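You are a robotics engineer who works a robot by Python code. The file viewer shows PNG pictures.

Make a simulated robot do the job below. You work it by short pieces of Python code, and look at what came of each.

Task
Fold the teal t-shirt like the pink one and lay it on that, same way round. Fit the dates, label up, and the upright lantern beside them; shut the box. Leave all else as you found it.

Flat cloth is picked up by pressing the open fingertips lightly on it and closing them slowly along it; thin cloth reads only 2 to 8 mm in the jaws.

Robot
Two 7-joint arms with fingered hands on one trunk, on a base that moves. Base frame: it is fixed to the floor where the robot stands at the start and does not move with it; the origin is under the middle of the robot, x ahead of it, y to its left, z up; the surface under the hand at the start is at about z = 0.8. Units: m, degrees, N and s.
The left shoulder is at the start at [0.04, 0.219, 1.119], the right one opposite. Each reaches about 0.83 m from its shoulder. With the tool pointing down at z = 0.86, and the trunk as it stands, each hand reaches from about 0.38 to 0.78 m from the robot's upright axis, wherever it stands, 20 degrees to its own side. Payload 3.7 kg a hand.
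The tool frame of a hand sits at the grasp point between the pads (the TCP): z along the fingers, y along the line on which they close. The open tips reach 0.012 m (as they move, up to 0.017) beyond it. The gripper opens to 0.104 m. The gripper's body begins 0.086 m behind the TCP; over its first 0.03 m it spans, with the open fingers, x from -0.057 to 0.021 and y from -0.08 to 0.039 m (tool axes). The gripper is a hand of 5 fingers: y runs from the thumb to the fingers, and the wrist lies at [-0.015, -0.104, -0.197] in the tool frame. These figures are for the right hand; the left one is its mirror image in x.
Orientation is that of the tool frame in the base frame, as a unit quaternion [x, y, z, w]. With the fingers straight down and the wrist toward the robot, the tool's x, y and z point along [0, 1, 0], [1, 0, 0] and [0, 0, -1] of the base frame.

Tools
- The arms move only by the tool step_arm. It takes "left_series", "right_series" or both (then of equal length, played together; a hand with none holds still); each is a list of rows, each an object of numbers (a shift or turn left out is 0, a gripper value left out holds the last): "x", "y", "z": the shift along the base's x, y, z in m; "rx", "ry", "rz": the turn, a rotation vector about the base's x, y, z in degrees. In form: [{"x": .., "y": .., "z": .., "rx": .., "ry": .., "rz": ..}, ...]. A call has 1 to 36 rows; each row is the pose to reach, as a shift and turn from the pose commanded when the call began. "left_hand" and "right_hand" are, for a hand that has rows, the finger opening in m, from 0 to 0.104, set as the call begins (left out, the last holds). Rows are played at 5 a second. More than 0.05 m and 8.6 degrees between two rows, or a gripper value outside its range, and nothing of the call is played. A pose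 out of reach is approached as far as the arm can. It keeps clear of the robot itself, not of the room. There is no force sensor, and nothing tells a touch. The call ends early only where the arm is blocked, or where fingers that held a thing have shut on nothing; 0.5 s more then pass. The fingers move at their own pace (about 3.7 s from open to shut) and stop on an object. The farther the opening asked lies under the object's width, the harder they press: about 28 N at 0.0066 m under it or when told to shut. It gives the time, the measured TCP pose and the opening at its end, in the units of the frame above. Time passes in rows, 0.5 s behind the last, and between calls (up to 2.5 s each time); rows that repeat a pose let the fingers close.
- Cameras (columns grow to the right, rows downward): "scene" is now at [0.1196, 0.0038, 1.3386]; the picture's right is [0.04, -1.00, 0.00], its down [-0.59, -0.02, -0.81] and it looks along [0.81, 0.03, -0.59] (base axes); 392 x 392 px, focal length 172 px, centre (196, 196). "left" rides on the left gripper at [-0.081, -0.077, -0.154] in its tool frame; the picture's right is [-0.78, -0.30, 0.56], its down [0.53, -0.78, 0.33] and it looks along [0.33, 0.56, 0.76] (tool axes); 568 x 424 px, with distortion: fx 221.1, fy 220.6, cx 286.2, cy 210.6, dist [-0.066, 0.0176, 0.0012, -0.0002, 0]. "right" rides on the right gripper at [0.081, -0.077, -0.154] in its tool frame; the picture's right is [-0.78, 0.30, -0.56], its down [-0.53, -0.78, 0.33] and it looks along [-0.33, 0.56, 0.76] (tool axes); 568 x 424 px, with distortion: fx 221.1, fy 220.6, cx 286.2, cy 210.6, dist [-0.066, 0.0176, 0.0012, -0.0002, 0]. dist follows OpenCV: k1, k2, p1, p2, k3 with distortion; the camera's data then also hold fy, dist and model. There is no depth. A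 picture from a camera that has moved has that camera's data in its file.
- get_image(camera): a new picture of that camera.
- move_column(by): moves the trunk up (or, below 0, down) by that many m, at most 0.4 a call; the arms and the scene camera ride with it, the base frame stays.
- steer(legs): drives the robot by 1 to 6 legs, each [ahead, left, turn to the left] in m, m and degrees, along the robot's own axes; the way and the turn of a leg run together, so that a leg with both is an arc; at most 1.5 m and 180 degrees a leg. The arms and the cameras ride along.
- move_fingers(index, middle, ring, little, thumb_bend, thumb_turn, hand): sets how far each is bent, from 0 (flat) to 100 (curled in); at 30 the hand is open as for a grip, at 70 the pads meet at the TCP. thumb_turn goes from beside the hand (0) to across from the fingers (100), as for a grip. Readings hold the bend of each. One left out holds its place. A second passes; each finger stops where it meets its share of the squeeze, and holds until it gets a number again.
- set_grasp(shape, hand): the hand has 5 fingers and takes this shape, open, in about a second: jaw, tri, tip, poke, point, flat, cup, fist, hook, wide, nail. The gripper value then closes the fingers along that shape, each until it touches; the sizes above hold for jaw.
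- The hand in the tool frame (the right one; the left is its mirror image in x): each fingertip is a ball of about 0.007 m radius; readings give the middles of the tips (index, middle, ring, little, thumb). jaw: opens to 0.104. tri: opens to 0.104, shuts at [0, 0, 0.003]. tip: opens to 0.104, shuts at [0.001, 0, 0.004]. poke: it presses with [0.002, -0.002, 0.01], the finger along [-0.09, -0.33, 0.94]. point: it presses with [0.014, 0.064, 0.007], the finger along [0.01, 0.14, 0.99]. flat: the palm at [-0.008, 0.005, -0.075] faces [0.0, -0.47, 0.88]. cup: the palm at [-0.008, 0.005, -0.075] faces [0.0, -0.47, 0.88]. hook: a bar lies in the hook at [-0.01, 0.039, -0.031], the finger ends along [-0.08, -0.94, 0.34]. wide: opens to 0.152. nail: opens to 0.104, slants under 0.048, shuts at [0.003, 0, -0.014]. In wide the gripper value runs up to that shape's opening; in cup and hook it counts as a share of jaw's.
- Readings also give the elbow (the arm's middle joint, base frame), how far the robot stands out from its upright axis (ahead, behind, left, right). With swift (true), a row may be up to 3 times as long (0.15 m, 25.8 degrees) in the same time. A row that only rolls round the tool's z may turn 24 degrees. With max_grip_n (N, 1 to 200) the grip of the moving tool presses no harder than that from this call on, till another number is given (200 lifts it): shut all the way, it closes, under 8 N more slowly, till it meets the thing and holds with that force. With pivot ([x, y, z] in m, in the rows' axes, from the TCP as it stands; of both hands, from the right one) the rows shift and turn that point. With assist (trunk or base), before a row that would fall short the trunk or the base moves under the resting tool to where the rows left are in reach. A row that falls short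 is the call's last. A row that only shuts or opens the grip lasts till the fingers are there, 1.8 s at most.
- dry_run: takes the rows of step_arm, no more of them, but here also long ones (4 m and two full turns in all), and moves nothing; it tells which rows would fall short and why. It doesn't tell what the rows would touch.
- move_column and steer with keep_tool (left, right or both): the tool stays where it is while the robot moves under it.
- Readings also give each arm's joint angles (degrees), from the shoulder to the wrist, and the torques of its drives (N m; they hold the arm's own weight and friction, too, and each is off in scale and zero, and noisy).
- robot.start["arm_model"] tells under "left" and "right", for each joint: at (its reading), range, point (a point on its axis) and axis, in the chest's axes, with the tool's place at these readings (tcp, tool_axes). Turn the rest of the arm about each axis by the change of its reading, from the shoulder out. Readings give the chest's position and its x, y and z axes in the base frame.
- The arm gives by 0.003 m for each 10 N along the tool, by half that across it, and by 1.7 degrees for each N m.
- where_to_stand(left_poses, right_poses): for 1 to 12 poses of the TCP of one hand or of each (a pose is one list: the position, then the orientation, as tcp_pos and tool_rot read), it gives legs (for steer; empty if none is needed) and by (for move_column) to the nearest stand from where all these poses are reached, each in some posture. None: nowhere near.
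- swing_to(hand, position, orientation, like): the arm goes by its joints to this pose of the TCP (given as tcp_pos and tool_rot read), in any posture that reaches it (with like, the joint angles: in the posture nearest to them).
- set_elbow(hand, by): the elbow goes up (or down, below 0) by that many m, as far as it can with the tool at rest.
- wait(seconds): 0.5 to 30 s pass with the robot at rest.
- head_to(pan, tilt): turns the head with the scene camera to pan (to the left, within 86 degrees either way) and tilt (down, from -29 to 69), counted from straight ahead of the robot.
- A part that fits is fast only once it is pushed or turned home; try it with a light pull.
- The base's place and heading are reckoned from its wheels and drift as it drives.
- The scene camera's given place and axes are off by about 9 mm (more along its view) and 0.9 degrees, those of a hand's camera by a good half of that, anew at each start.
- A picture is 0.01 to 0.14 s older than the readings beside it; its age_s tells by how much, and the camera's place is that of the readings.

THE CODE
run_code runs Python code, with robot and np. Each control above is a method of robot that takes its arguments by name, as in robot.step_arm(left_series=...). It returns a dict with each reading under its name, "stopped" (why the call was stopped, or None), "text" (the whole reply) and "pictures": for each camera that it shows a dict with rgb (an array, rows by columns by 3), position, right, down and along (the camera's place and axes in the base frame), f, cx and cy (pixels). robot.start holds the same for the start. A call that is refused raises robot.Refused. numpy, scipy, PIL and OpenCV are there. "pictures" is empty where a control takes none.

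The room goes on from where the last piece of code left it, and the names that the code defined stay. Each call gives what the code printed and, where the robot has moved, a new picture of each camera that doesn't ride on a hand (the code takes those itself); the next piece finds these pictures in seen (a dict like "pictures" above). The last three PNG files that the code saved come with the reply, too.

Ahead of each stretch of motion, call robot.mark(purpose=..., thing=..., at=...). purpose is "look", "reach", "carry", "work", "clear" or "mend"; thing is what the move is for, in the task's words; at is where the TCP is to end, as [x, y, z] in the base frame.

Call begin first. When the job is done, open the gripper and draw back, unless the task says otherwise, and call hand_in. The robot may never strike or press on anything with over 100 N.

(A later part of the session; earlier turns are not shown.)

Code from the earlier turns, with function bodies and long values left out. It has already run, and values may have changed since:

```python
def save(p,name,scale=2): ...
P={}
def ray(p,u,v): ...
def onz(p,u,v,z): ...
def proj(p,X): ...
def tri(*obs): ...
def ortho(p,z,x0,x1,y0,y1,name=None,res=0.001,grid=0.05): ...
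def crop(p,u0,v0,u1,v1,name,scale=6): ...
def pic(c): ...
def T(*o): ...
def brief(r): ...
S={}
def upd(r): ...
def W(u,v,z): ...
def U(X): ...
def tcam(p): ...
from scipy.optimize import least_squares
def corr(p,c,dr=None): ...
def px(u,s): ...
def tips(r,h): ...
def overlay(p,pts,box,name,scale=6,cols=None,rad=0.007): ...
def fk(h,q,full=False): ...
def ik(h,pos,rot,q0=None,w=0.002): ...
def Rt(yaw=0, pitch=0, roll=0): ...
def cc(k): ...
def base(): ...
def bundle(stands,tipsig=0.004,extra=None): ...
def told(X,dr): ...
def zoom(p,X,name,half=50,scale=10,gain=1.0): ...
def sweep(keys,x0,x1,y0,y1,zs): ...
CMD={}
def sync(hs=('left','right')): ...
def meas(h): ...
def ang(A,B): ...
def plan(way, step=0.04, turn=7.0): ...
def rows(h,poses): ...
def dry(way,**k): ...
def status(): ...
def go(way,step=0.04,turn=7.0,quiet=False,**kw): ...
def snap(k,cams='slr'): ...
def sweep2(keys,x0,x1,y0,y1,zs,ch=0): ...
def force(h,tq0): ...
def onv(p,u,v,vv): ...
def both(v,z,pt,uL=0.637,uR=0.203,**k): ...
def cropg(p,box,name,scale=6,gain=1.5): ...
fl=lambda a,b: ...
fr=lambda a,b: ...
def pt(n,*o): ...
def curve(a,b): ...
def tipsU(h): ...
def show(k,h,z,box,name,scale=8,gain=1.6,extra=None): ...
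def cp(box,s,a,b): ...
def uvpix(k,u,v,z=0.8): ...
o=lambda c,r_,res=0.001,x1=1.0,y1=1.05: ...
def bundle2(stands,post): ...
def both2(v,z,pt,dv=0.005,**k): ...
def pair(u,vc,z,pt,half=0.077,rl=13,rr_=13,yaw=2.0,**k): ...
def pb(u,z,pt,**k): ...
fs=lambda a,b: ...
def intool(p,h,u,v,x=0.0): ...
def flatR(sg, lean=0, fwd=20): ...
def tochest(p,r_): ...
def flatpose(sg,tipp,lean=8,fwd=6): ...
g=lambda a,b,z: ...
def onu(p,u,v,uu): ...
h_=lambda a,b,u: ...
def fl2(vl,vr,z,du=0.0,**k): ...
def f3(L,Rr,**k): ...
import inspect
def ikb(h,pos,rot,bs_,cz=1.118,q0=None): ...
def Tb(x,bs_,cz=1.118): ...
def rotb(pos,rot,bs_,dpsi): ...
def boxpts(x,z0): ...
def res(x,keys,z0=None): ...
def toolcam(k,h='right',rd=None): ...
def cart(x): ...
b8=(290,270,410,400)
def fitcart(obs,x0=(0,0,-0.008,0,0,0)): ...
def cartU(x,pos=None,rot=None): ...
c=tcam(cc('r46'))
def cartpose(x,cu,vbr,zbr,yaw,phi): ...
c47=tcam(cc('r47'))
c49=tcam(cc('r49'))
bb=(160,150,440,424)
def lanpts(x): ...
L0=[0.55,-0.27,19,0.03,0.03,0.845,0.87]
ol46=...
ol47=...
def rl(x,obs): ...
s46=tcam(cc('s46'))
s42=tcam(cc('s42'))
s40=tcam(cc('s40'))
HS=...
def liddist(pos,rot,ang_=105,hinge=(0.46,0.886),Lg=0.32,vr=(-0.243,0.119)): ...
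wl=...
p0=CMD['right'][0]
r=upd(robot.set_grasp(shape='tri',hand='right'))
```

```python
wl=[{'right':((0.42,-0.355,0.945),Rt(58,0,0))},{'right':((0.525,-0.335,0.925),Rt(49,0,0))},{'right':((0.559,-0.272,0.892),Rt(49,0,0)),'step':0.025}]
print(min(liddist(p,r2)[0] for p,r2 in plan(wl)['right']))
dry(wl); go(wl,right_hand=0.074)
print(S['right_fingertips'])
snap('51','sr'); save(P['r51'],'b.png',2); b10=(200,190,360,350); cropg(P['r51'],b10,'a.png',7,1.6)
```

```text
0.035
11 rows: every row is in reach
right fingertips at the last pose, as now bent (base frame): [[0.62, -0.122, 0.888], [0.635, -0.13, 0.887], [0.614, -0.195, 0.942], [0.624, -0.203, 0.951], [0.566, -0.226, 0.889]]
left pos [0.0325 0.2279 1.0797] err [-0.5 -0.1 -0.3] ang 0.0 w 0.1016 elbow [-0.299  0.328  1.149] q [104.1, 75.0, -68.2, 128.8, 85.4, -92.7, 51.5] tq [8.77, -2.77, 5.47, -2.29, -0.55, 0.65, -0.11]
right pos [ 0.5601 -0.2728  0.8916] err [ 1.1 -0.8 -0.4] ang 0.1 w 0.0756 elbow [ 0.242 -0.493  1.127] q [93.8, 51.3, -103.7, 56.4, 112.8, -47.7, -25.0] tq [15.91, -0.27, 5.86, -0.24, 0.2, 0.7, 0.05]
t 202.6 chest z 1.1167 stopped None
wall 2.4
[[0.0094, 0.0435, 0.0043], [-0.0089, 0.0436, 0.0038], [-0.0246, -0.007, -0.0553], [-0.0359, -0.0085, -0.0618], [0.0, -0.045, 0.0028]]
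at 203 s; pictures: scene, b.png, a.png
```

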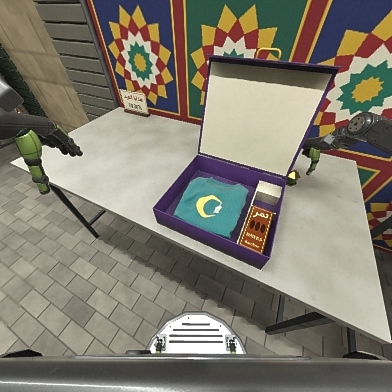

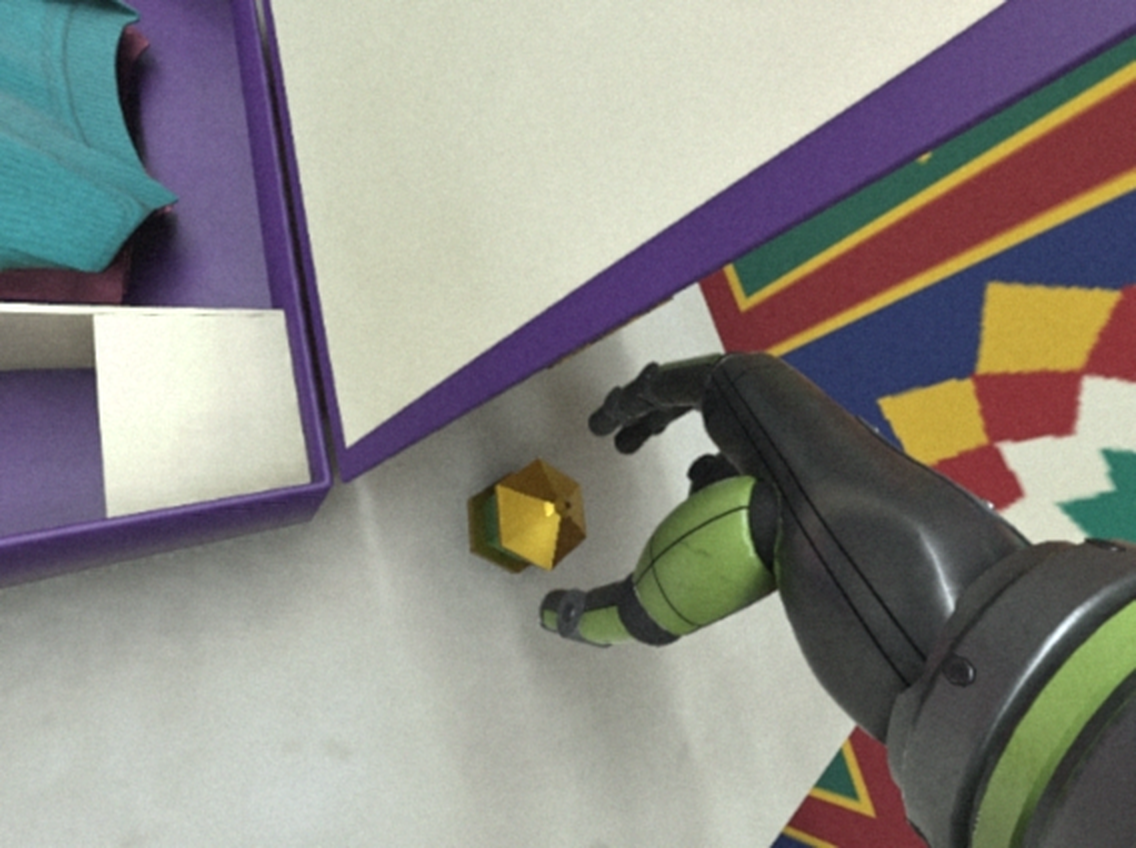

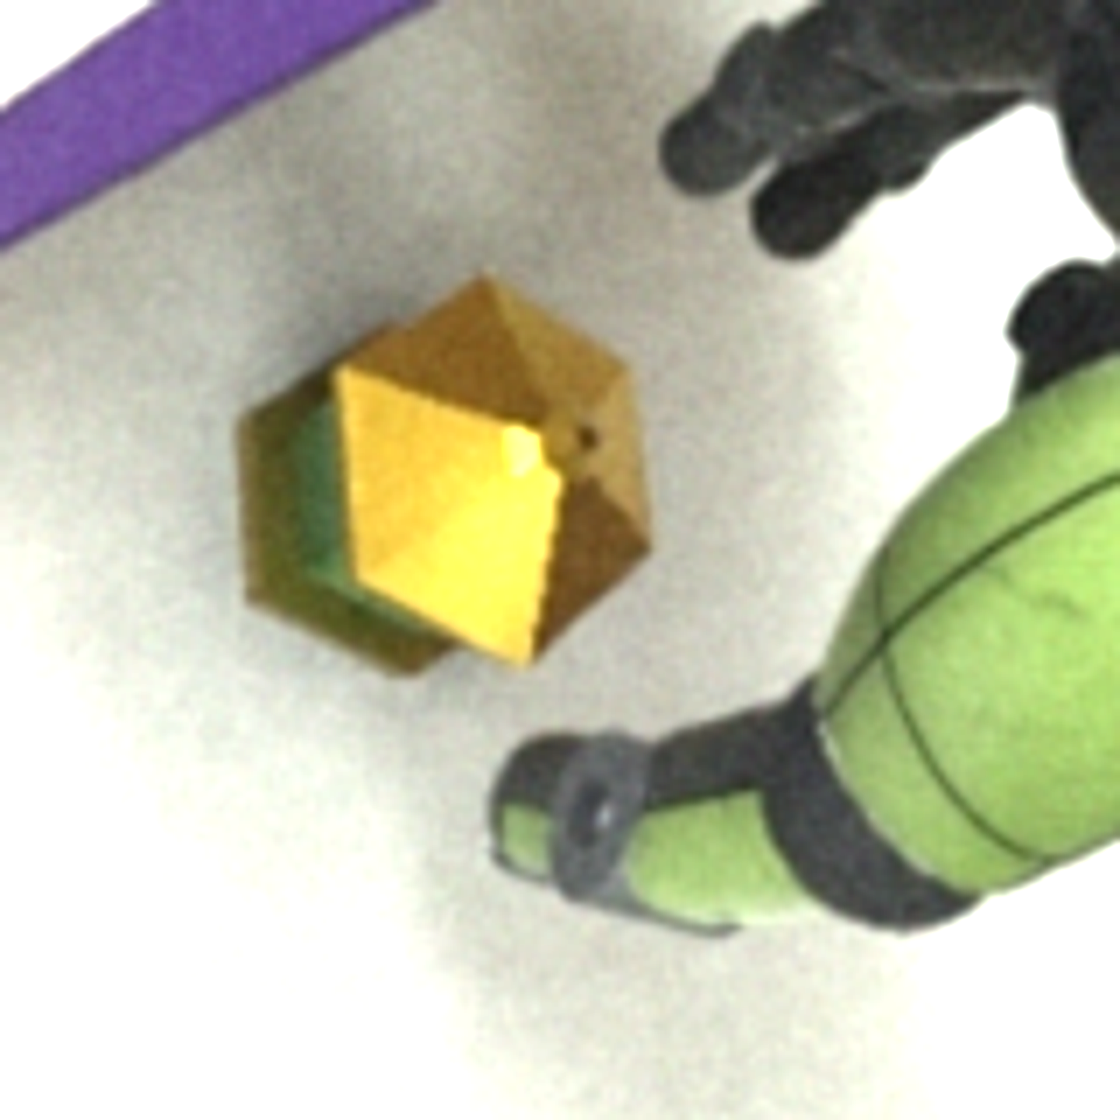

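```python
c51=tcam(cc('r51'))
ol51={'r0':(630,368),'r1':(484,270),'r2':(337,368),'r3':(357,578),'r4':(527,668),'r5':(654,548),'b2':(235,424),'b3':(246,601),'b4':(398,682),'k':(565,437)}
f=least_squares(rl,L0,args=([(c51,b10,7,ol51)],)); print(f.x.round(4),np.abs(f.fun).max().round(2))
# same R for base and roof
for obs in ([(c51,b10,7,ol51)],[(c51,b10,7,ol51),(c,b8,8,ol46)],[(c51,b10,7,ol51),(c,b8,8,ol46),(c47,(290,280),7,ol47)]):
    f=least_squares(lambda x:np.r_[rl(x,obs),(x[3]-x[4])*3000],L0); print(f.x.round(4),np.abs(f.fun).max().round(2))
for n,a,z in [('fill FL',(95,316),0.854),('fill FR',(108,517),0.854),('fill BL',(283,311),0.854),('fill BR',(308,485),0.854),('BR top',(329,486),0.886),('BR foot',(312,520),0.801),('div foot',(97,368),0.804)]:
    print(n,onz(c51,a[0]/2-.25,a[1]/2-.25,z).round(4))
```

```text
[ 0.5635 -0.2676 19.3092  0.0298  0.0301  0.8437  0.8619] 0.66
[ 0.5636 -0.2676 19.3029  0.03    0.03    0.8435  0.8617] 0.65
[ 0.5647 -0.2672 19.1391  0.0306  0.0305  0.8402  0.8587] 1.58
[ 0.5645 -0.2672 19.0423  0.0306  0.0304  0.8401  0.8588] 1.98
fill FL [ 0.3983 -0.1606  0.854 ]
fill FR [ 0.3988 -0.2335  0.854 ]
fill BL [ 0.4571 -0.1568  0.854 ]
fill BR [ 0.4565 -0.234   0.854 ]
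BR top [ 0.4596 -0.2419  0.886 ]
BR foot [ 0.4606 -0.241   0.801 ]
div foot [ 0.388  -0.1574  0.804 ]
at 203 s; pictures: none, as the robot has not moved
```

```python
go([{'right':((0.5635,-0.267,0.866),Rt(49.2,0,0)),'step':0.015},{'right':((0.5635,-0.267,0.8405),None),'step':0.01}],right_hand=0.068)
snap('52','r'); cropg(P['r52'],b10,'a.png',7,1.6)
c52=tcam(cc('r52'))
for n,X in lanpts([0.564,-0.2675,19.3,0.03,0.03,0.8425,0.861]).items(): print(n,((proj(c52,X)[0]+.5-b10[:2])*7).round(0))
print(tipsU('right').round(4))
```

```text
left pos [0.0329 0.2284 1.0797] err [-0.   0.4 -0.3] ang 0.0 w 0.1016 elbow [-0.299  0.328  1.149] q [104.1, 74.9, -68.2, 128.8, 85.3, -92.6, 51.4] tq [8.27, -2.52, 5.43, -2.23, -0.53, 0.7, -0.04]
right pos [ 0.565  -0.2669  0.8391] err [ 1.5  0.1 -1.4] ang 0.2 w 0.0698 elbow [ 0.247 -0.478  1.099] q [86.2, 48.5, -101.1, 51.6, 114.1, -43.6, -29.0] tq [16.53, 0.65, 5.15, -0.42, 0.24, 0.65, 0.11]
t 204.3 chest z 1.1167 stopped None
wall 1.4
b0 [654. 390.]
b1 [501. 295.]
b2 [351. 396.]
b3 [369. 618.]
b4 [548. 710.]
b5 [681. 584.]
r0 [827. 328.]
r1 [659. 215.]
r2 [499. 327.]
r3 [528. 587.]
r4 [728. 695.]
r5 [866. 550.]
k [787. 417.]
[[ 0.5845 -0.2302  0.8355]
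 [ 0.5992 -0.2422  0.8351]
 [ 0.579  -0.2882  0.8944]
 [ 0.5876 -0.2968  0.9   ]
 [ 0.5381 -0.2979  0.8362]]
at 204 s; pictures: scene, a.png
```

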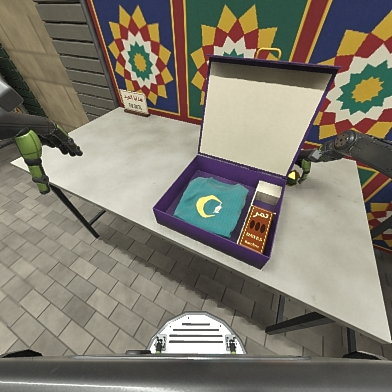

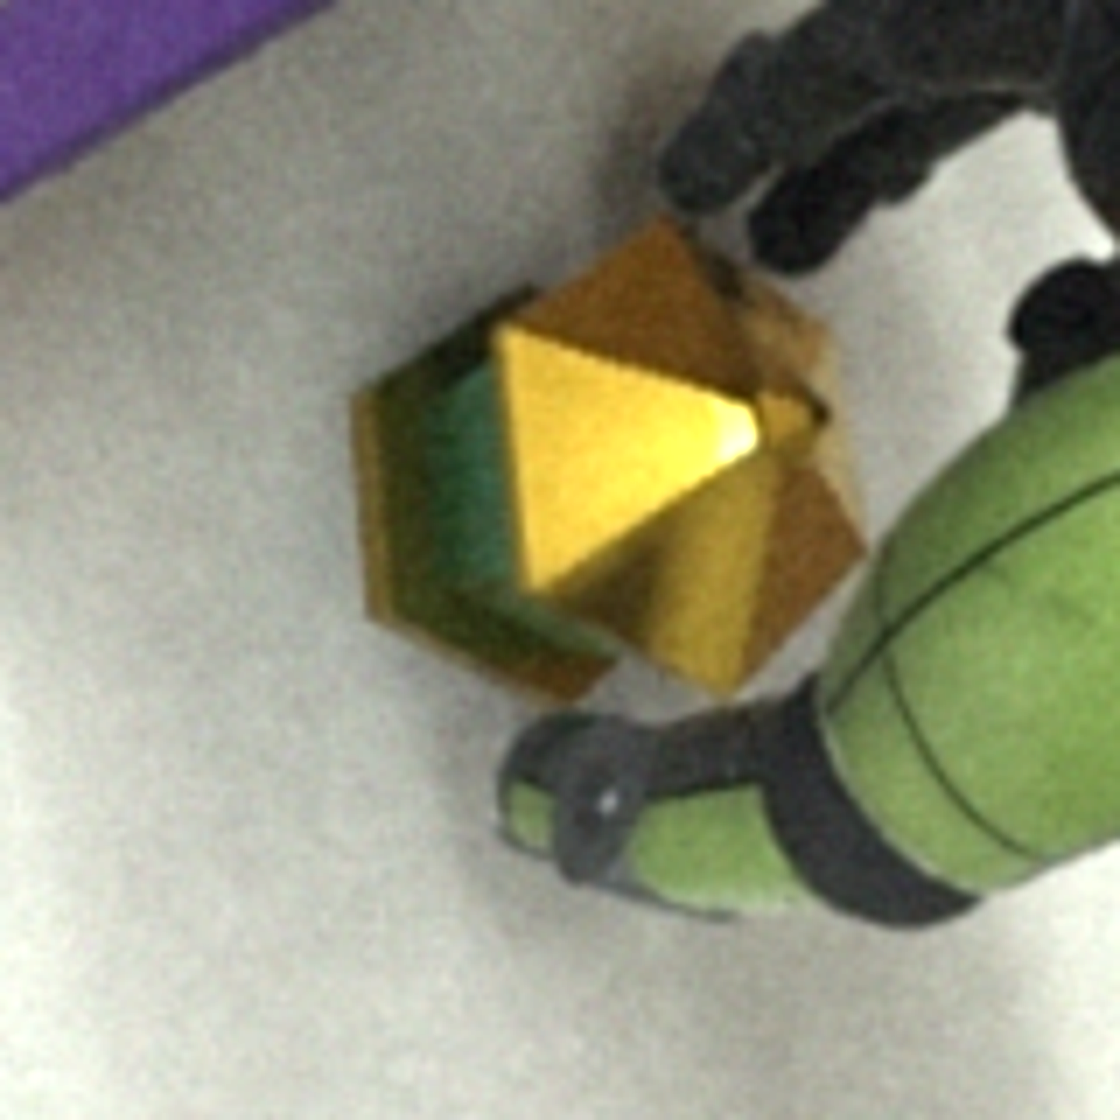

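```python
go([{'right':(CMD['right'][0],None),'n':5}],right_hand=0.0,max_grip_n=6)
print(S['right_fingertips'],S['right_bend'])
snap('53','r'); cropg(P['r53'],b10,'a.png',7,1.6)
```

```text
left pos [0.033  0.2284 1.0796] err [ 0.1  0.4 -0.4] ang 0.0 w 0.1016 elbow [-0.299  0.328  1.149] q [104.1, 74.9, -68.2, 128.8, 85.3, -92.7, 51.4] tq [8.58, -2.79, 5.47, -2.04, -0.52, 0.67, -0.08]
right pos [ 0.5646 -0.2663  0.8396] err [ 1.1  0.7 -0.9] ang 0.2 w 0.0489 elbow [ 0.247 -0.478  1.099] q [86.3, 48.6, -101.1, 51.9, 113.9, -43.5, -28.7] tq [17.01, 0.75, 5.29, -0.33, 0.19, 0.72, 0.11]
t 206.9 chest z 1.1167 stopped None
wall 2.4
[[0.0087, 0.0299, 0.0038], [-0.0097, 0.0295, 0.0037], [-0.0255, -0.0052, -0.0649], [-0.0366, -0.0059, -0.0697], [0.0001, -0.0345, 0.0028]] [52.0, 53.0, 100.0, 100.0, 50.0, 100.0]
at 207 s; pictures: scene, a.png
```

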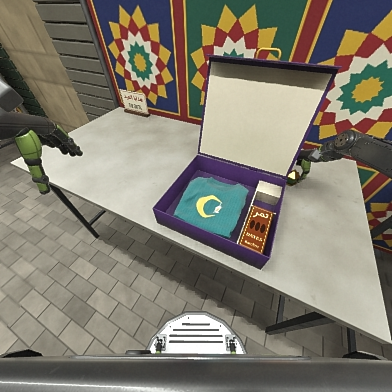

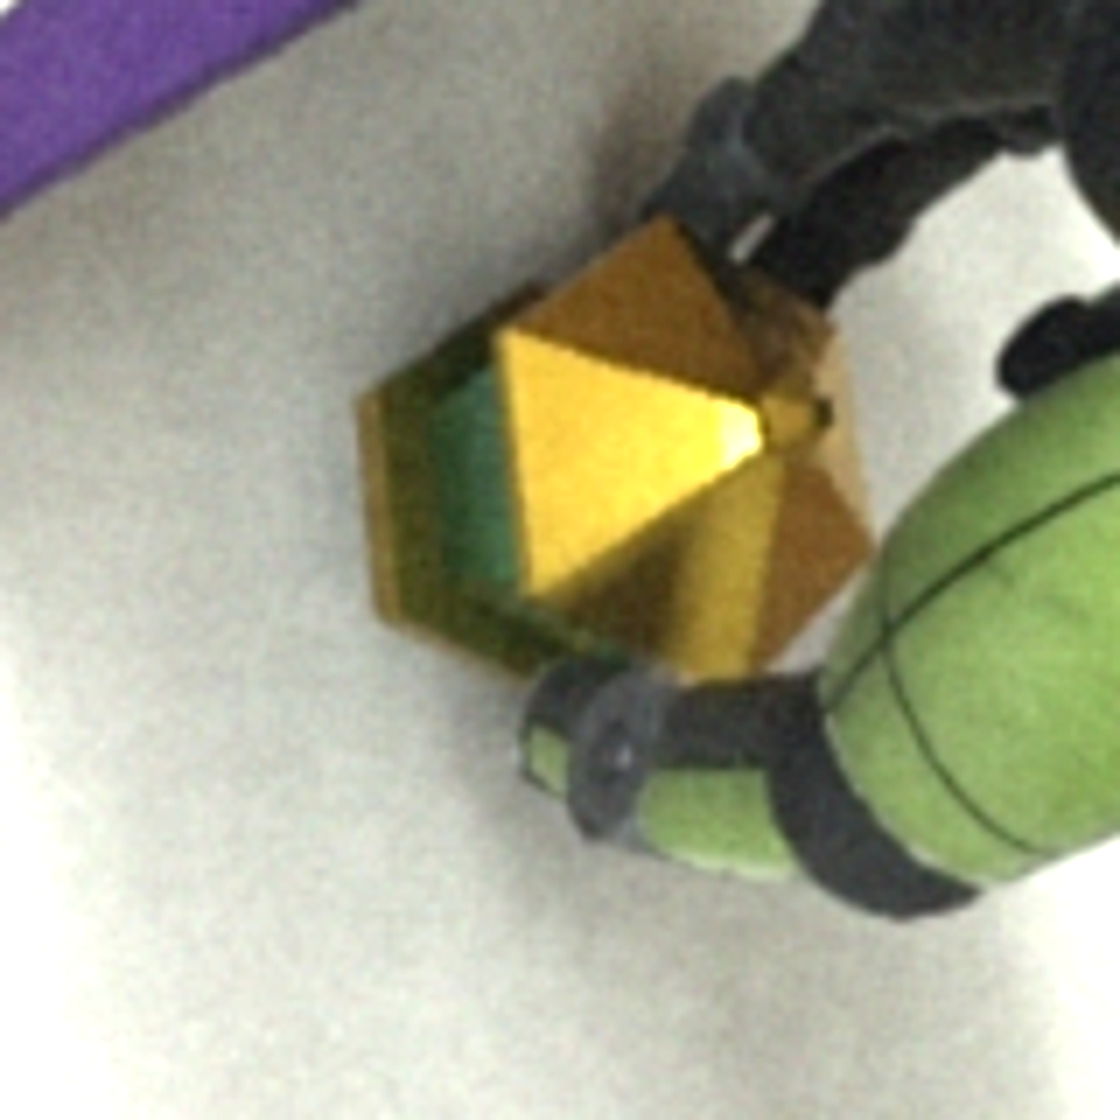

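```python
robot.mark(purpose='carry',thing='lantern',at=list(W(0.357,-0.199,0.845)))
w1=[{'right':((0.5635,-0.268,0.858),None),'step':0.009},{'right':((0.556,-0.285,0.89),None),'step':0.02}]
w2=[{'right':((0.525,-0.335,0.93),None)},{'right':((0.43,-0.345,0.955),None),'step':0.035},{'right':((0.37,-0.28,0.955),None),'step':0.035},{'right':((0.357,-0.215,0.95),None),'step':0.03},{'right':((0.357,-0.199,0.925),Rt(47,0,0)),'step':0.02}]
print([liddist(p,r2)[0] for p,r2 in plan(w1+w2)['right']])
dry(w1+w2)
go(w1,quiet=True); print(S['right_gripper_width'],S['stopped'])
snap('54','r'); cropg(P['r54'],b10,'a.png',7,1.6)
d_=np.abs(np.asarray(P['r54']['rgb'],float)[245:285,275:315].mean(2)-np.asarray(P['r53']['rgb'],float)[245:285,275:315].mean(2)).mean(); print(d_)
```

```text
[np.float64(0.02), np.float64(0.022), np.float64(0.033), np.float64(0.044), np.float64(0.05), np.float64(0.054), np.float64(0.041), np.float64(0.036), np.float64(0.043), np.float64(0.038), np.float64(0.036), np.float64(0.036), np.float64(0.036), np.float64(0.04), np.float64(0.044), np.float64(0.04), np.float64(0.036)]
17 rows: every row is in reach
right fingertips at the last pose, as now bent (base frame): [[0.395, -0.107, 0.92], [0.409, -0.118, 0.92], [0.403, -0.156, 0.989], [0.413, -0.163, 0.994], [0.366, -0.166, 0.921]]
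0.0489 None
6.734583333333334
at 208 s; pictures: scene, a.png
```

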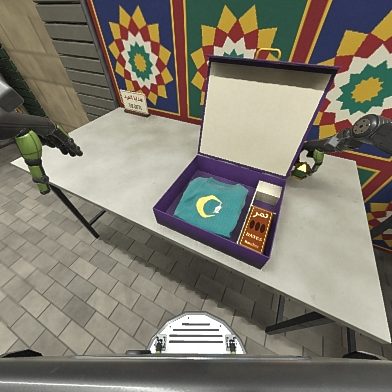

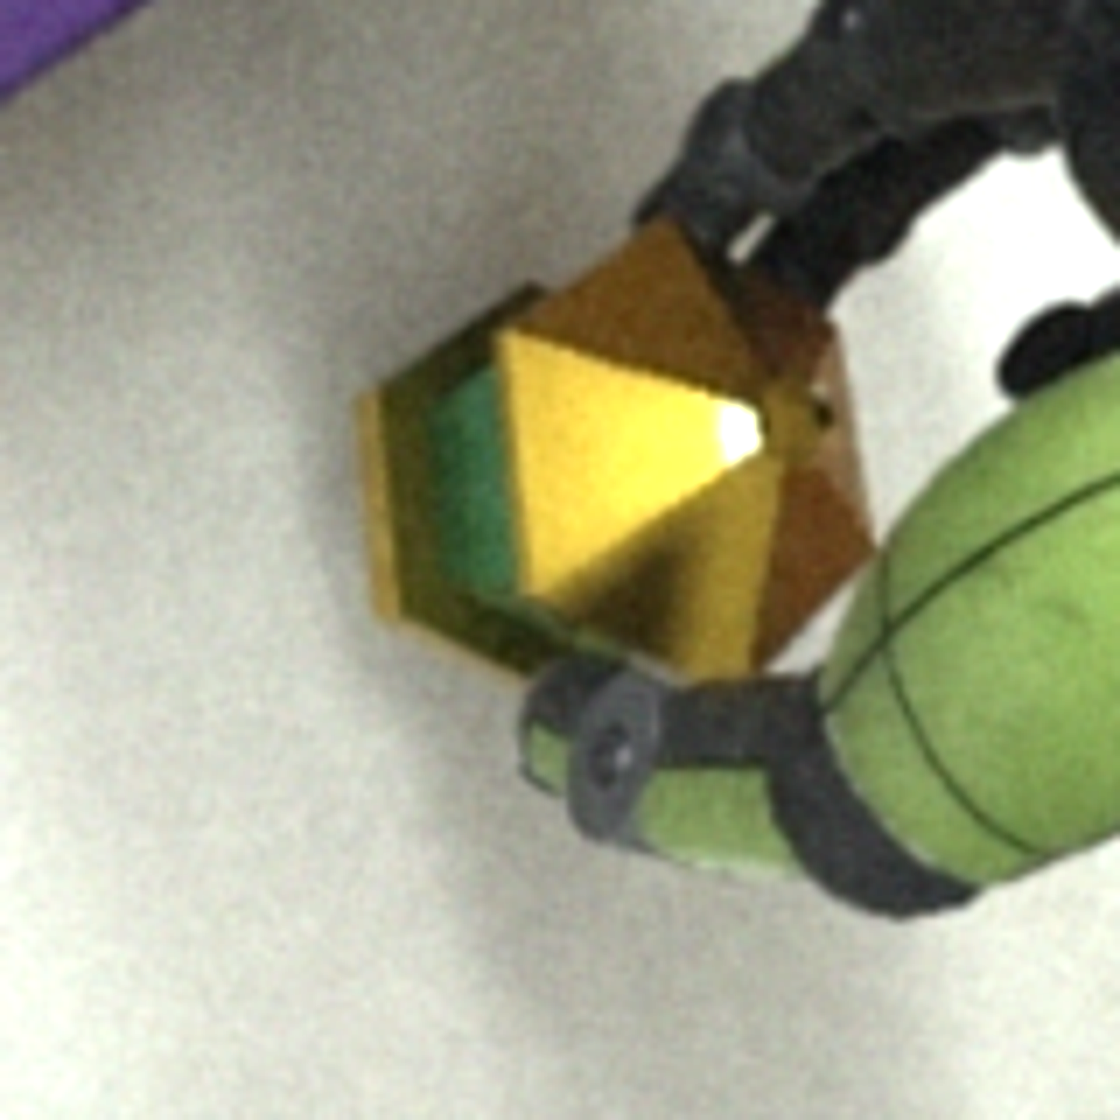

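```python
go(w2)
snap('55','sr'); b11=(170,160,380,370); cropg(P['r55'],b11,'a.png',5,1.6); save(P['r55'],'b.png',2)
```

```text
left pos [0.0332 0.2289 1.0794] err [ 0.2  0.9 -0.6] ang 0.0 w 0.1016 elbow [-0.298  0.328  1.148] q [103.0, 74.8, -67.3, 128.7, 85.0, -92.8, 51.4] tq [8.27, -1.9, 5.43, -1.84, -0.5, 0.69, -0.05]
right pos [ 0.3582 -0.1986  0.9244] err [ 1.2  0.4 -0.6] ang 0.1 w 0.0486 elbow [ 0.202 -0.562  1.152] q [105.4, 65.2, -107.8, 114.8, 73.5, -52.0, 35.8] tq [11.5, -1.86, 7.02, -0.18, -0.45, 0.62, 0.11]
t 211.2 chest z 1.1175 stopped None
wall 3.5
at 211 s; pictures: scene, a.png, b.png
```

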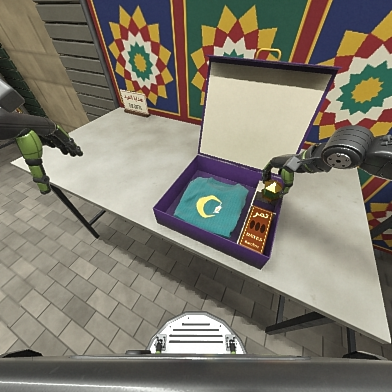

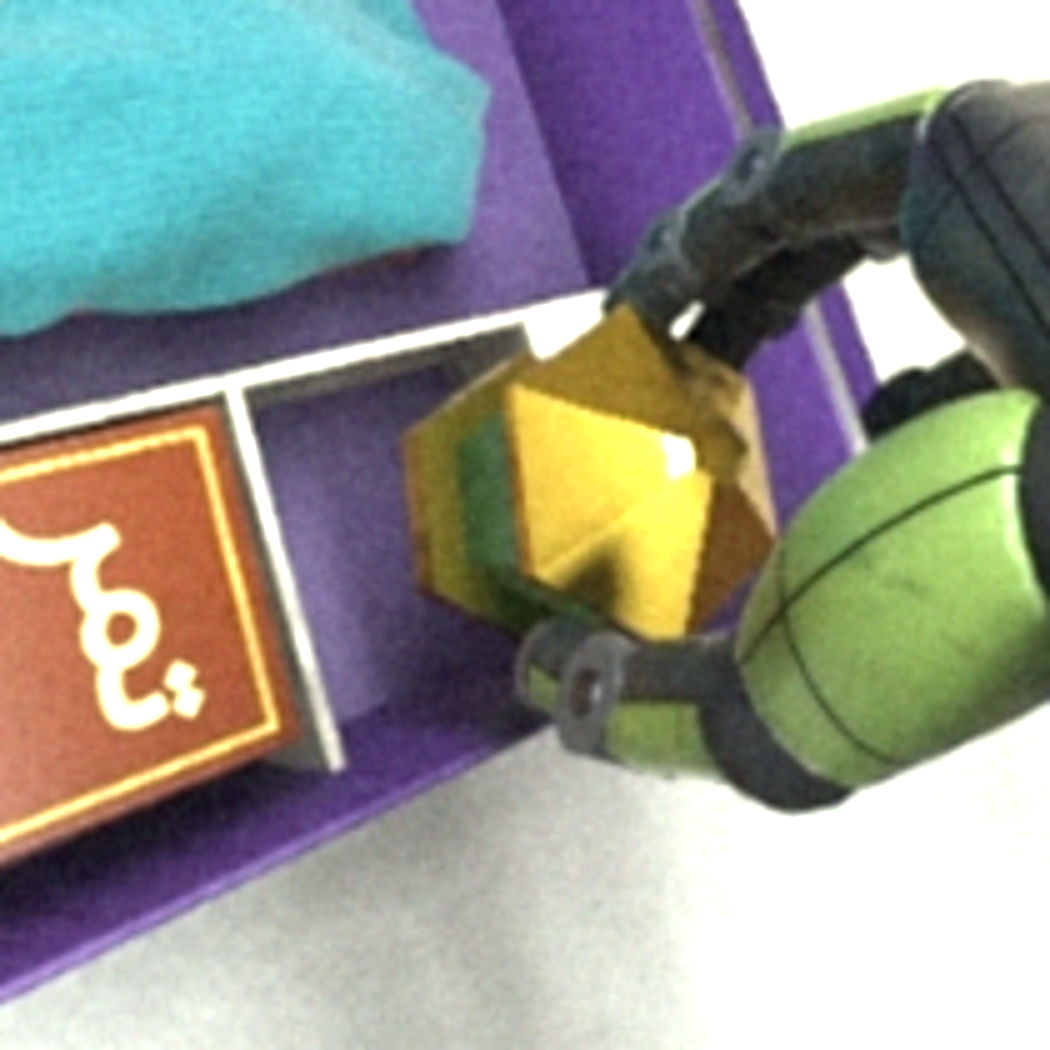

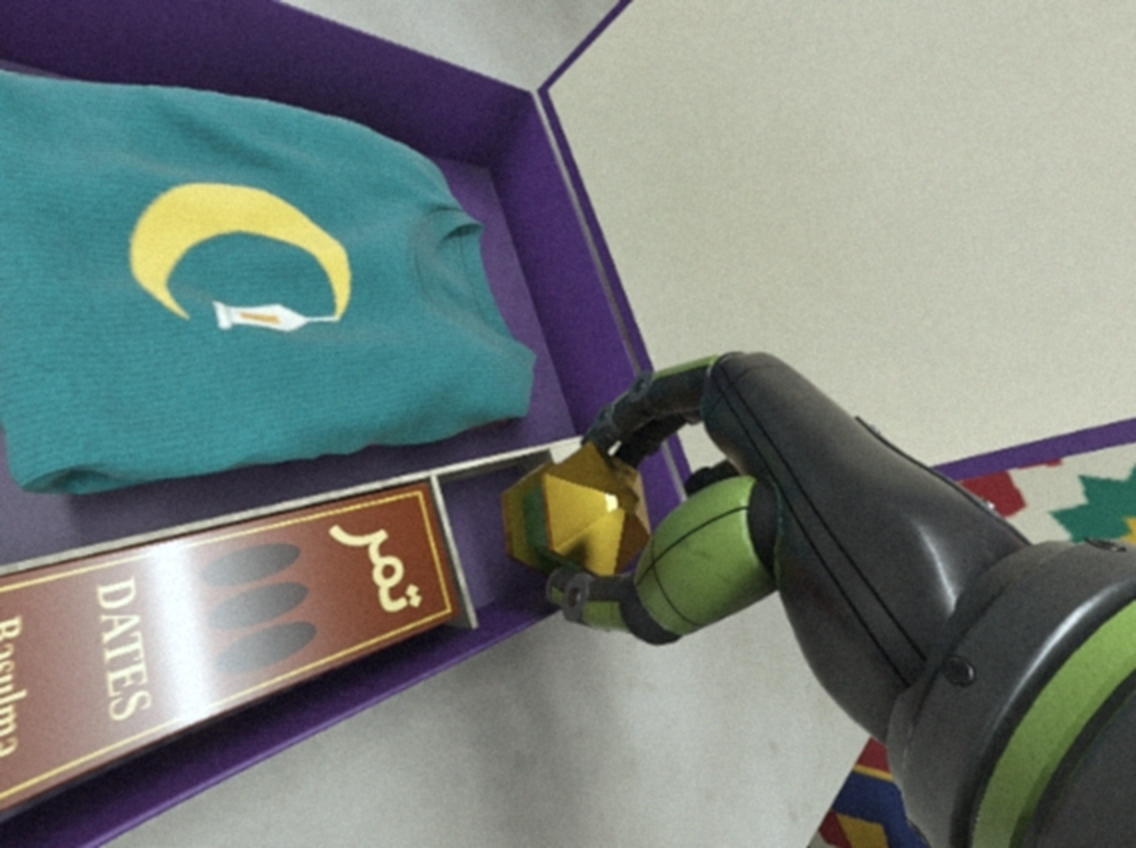

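```python
c55=tcam(cc('r55')); print(c55['position'])
for n,a,z in [('FL in',(243,390),0.854),('FR in',(346,768),0.854),('BL in',(523,325),0.854),('BL foot',(440,362),0.804),('div foot',(260,405),0.804),('wall foot',(345,722),0.804),('wall foot2',(490,635),0.804),('rim in',(300,833),0.886),('rim out',(310,850),0.886)]:
    print(n,onz(c55,*cp(b11,5,*a),z).round(4))
print(tipsU('right').round(4))
o55={'r1':(624,304),'r2':(508,384),'r3':(527,572),'r0':(748,377),'r5':(776,540),'b2':(401,435),'b3':(419,588)}
def rl2(x):
    Lp=lanpts([x[0],x[1],x[2],0.03,0.03,0.8425,0.861]); return np.concatenate([proj(c55,Lp[n]+[0,0,x[3]])[0]-np.array(cp(b11,5,*a)) for n,a in o55.items()])
f=least_squares(rl2,[0.357,-0.2,17,0.085]); print(f.x.round(4),np.abs(f.fun).max().round(2),'base z',0.801+f.x[3])
```

```text
[ 0.23634096 -0.19482555  1.08217616]
FL in [ 0.3191 -0.1584  0.854 ]
FR in [ 0.3192 -0.2382  0.854 ]
BL in [ 0.3927 -0.1575  0.854 ]
BL foot [ 0.3954 -0.1547  0.804 ]
div foot [ 0.3406 -0.1552  0.804 ]
wall foot [ 0.3402 -0.2374  0.804 ]
wall foot2 [ 0.3859 -0.2312  0.804 ]
rim in [ 0.2971 -0.2387  0.886 ]
rim out [ 0.2979 -0.2419  0.886 ]
[[ 0.3722 -0.1708  0.9206]
 [ 0.3854 -0.1836  0.9207]
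 [ 0.3734 -0.2182  0.9901]
 [ 0.3815 -0.2279  0.9964]
 [ 0.3347 -0.2239  0.9216]]
[ 0.3569 -0.1988 18.1036  0.0875] 1.02 base z 0.8885489310114051
at 211 s; pictures: none, as the robot has not moved
```

```python
tq0=S['right_joint torques']
go([{'right':((0.3522,-0.1985,0.885),None),'step':0.02},{'right':((0.3522,-0.1985,0.857),None),'step':0.01},{'right':((0.3522,-0.1985,0.8455),None),'step':0.004}])
print(S['right_fingertips'],force('right',tq0),tipsU('right').round(4))
snap('56','sr'); cropg(P['r56'],b11,'a.png',5,1.7); cropg(P['s56'],(230,160,320,250),'c.png',9,1.5)
```

```text
left pos [0.0329 0.2286 1.0796] err [-0.1  0.6 -0.4] ang 0.0 w 0.1016 elbow [-0.298  0.328  1.148] q [103.0, 74.8, -67.3, 128.7, 85.1, -92.8, 51.4] tq [8.25, -2.54, 5.57, -1.99, -0.55, 0.69, -0.07]
right pos [ 0.3532 -0.1973  0.847 ] err [1.  1.2 1.5] ang 0.5 w 0.0484 elbow [ 0.208 -0.555  1.124] q [94.6, 64.1, -110.0, 114.1, 60.1, -44.0, 42.9] tq [9.91, -1.0, 5.53, 0.08, -0.28, 0.27, 0.07]
t 213.3 chest z 1.1175 stopped None
wall 2.6
[[0.0087, 0.0299, 0.0038], [-0.0097, 0.0295, 0.0037], [-0.0244, -0.004, -0.0657], [-0.037, -0.0056, -0.072], [0.0001, -0.0345, 0.0028]] [2.6 1.5 1.8] [[ 0.367  -0.1694  0.8433]
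 [ 0.3803 -0.1821  0.8434]
 [ 0.3683 -0.217   0.9127]
 [ 0.3765 -0.2267  0.9189]
 [ 0.3298 -0.2226  0.8441]]
at 213 s; pictures: scene, a.png, c.png
```

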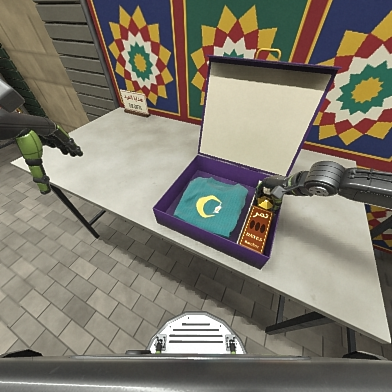

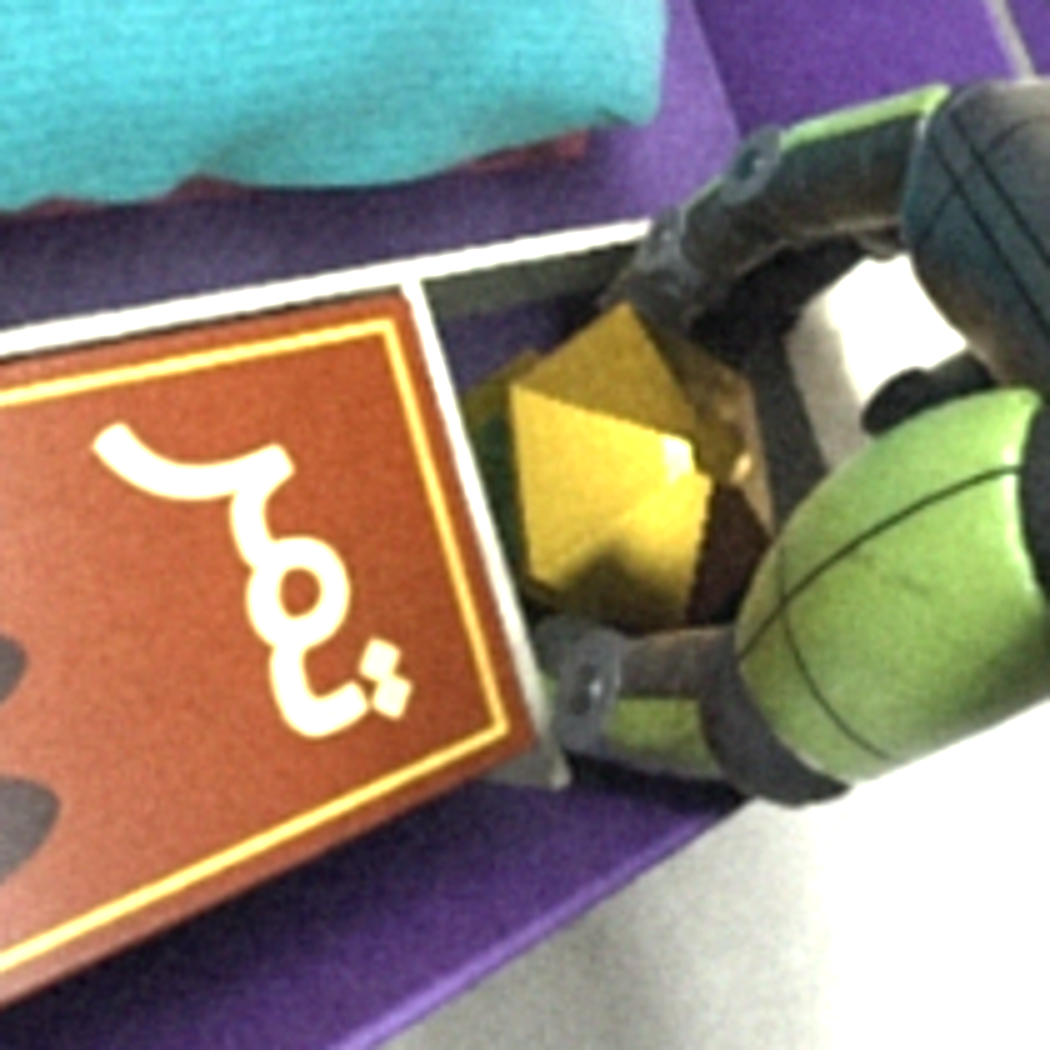

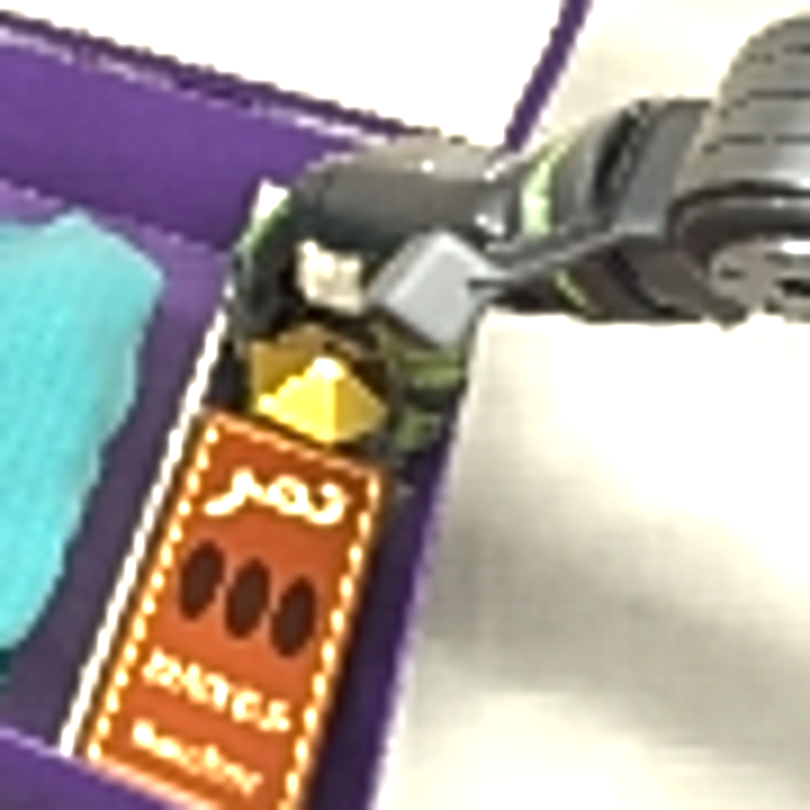

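```python
robot.mark(purpose='clear',thing='lantern',at=list(W(0.35,-0.2,0.93)))
p0=CMD['right'][0]
go([{'right':(p0+[0.0005,0.001,0.0005],None),'n':3}],right_hand=0.056)
print(S['right_fingertips'],force('right',tq0))
snap('57','r'); cropg(P['r57'],b11,'a.png',5,1.7)
```

```text
left pos [0.0325 0.2289 1.0795] err [-0.5  0.9 -0.5] ang 0.0 w 0.1016 elbow [-0.298  0.328  1.148] q [103.0, 74.8, -67.3, 128.7, 85.1, -92.8, 51.4] tq [8.63, -2.6, 5.37, -2.03, -0.53, 0.68, -0.08]
right pos [ 0.353  -0.1959  0.8466] err [0.3 1.6 0.6] ang 0.4 w 0.0563 elbow [ 0.209 -0.554  1.123] q [94.4, 63.8, -109.9, 114.1, 59.6, -44.1, 43.5] tq [9.97, -0.24, 5.32, -0.26, -0.28, -0.11, 0.21]
t 215.4 chest z 1.1175 stopped None
wall 4.0
[[0.0078, 0.0325, 0.0042], [-0.0097, 0.0299, 0.0031], [-0.0244, -0.004, -0.0657], [-0.037, -0.0056, -0.072], [-0.0005, -0.036, 0.0027]] [3.6 3.3 1. ]
at 216 s; pictures: scene, a.png
```

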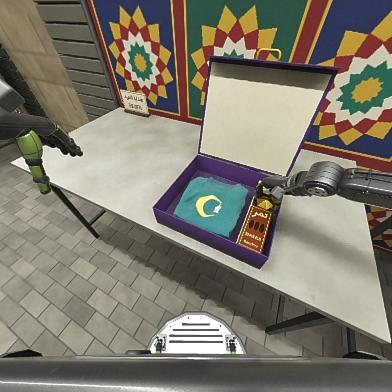

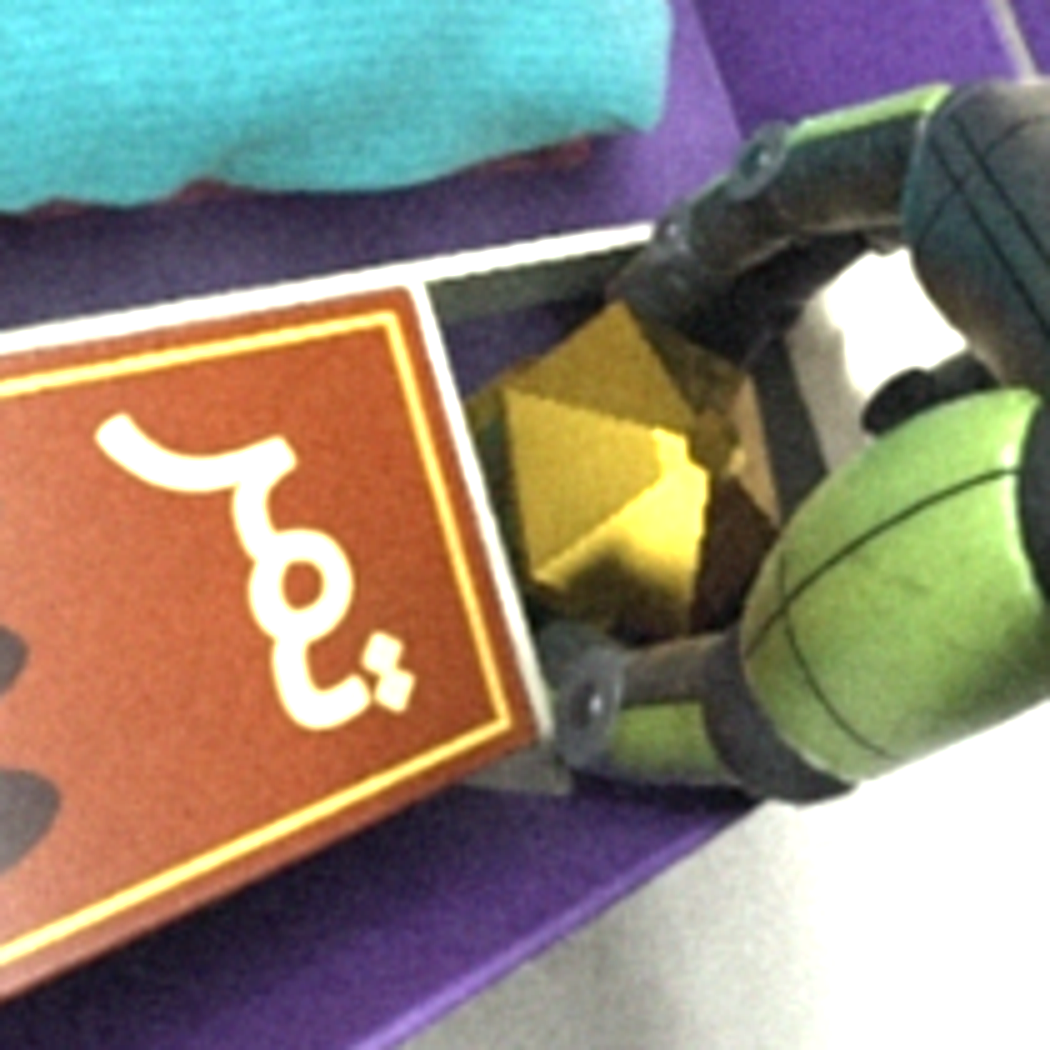

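```python
go([{'right':(p0+[0.0005,0.0015,0.007],None),'n':3}],right_hand=0.060)
print(S['right_fingertips'],force('right',tq0))
snap('58','r'); cropg(P['r58'],b11,'a.png',5,1.7)
```

```text
left pos [0.0328 0.2285 1.0799] err [-0.2  0.5 -0.1] ang 0.0 w 0.1016 elbow [-0.297  0.328  1.147] q [103.3, 74.6, -67.1, 128.4, 85.4, -93.2, 51.3] tq [8.0, -2.84, 5.25, -1.79, -0.59, 0.78, -0.06]
right pos [ 0.3534 -0.1968  0.8522] err [ 0.7  0.2 -0.3] ang 0.3 w 0.0561 elbow [ 0.208 -0.555  1.129] q [97.5, 63.9, -112.1, 114.5, 60.9, -44.2, 43.8] tq [12.0, -1.85, 6.61, 0.07, -0.26, 0.44, 0.01]
t 216.7 chest z 1.1149 stopped None
wall 15.3
[[0.0088, 0.0325, 0.004], [-0.0093, 0.033, 0.0033], [-0.0255, -0.0069, -0.0594], [-0.0368, -0.0076, -0.066], [0.001, -0.0376, 0.0024]] [ 1.5  0.4 -1.1]
at 217 s; pictures: scene, a.png
```

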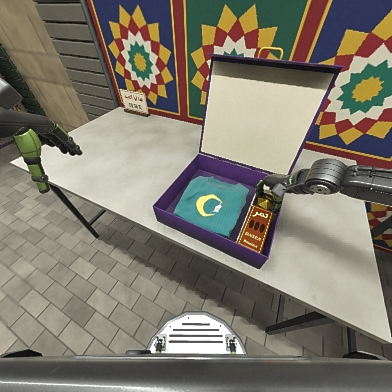

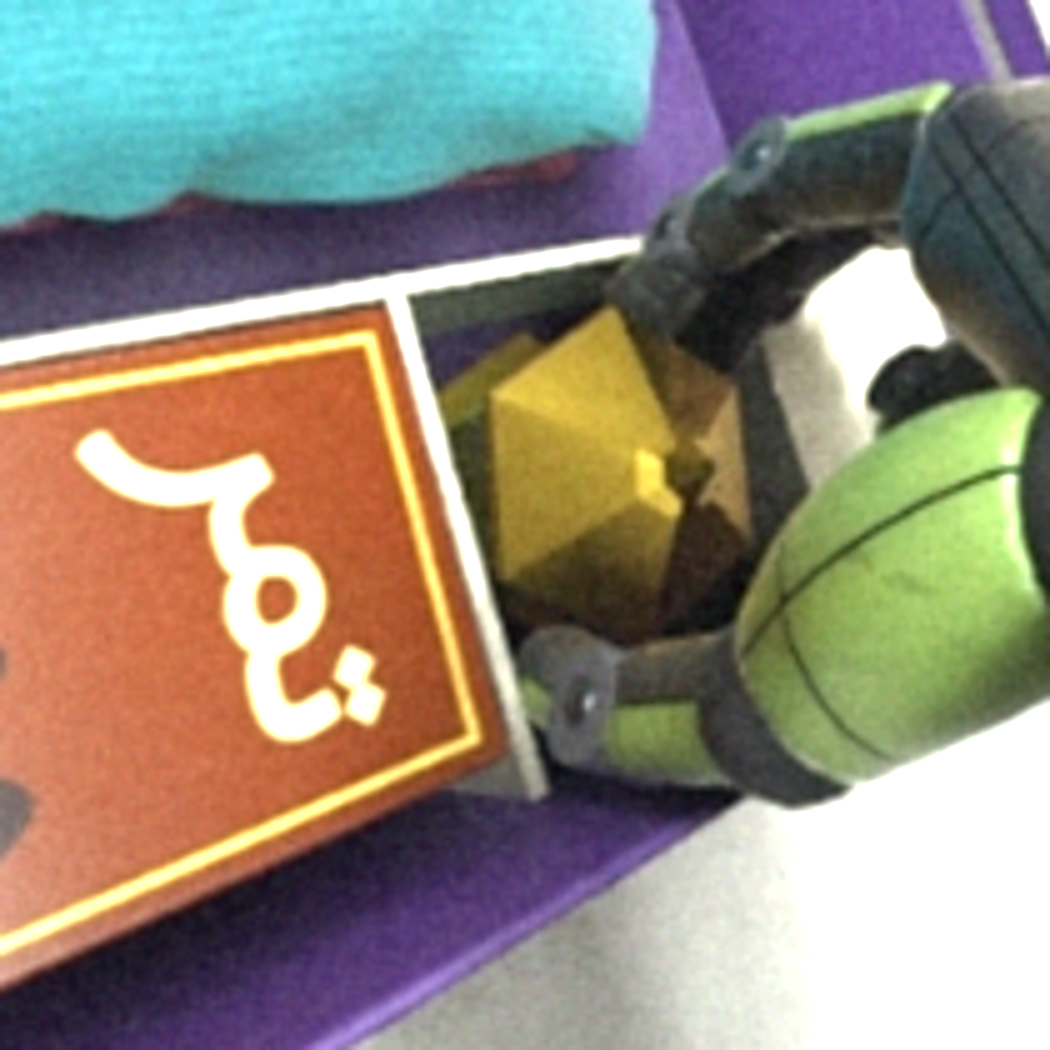

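```python
go([{'right':(p0+[0.001,0.002,0.022],None),'step':0.008},{'right':(p0+[0.0,0.003,0.06],None),'step':0.02},{'right':((0.33,-0.19,0.97),Rt(40,8,0)),'step':0.035}],right_hand=0.060)
snap('59','sr'); save(P['r59'],'a.png',2); cropg(P['s59'],(180,30,350,280),'c.png',5,1.2)
```

```text
left pos [0.033  0.2287 1.0793] err [ 0.   0.7 -0.7] ang 0.0 w 0.1016 elbow [-0.298  0.329  1.148] q [103.0, 74.8, -67.3, 128.7, 85.1, -92.8, 51.4] tq [8.64, -2.64, 5.59, -2.18, -0.51, 0.64, -0.1]
right pos [ 0.331  -0.1891  0.97  ] err [1.  0.9 0. ] ang 0.2 w 0.0588 elbow [ 0.192 -0.574  1.158] q [109.0, 67.8, -104.5, 126.8, 62.0, -58.5, 55.5] tq [10.7, -3.21, 6.2, -0.89, -0.54, 0.45, 0.0]
t 218.5 chest z 1.1172 stopped None
wall 3.4
at 219 s; pictures: scene, a.png, c.png
```

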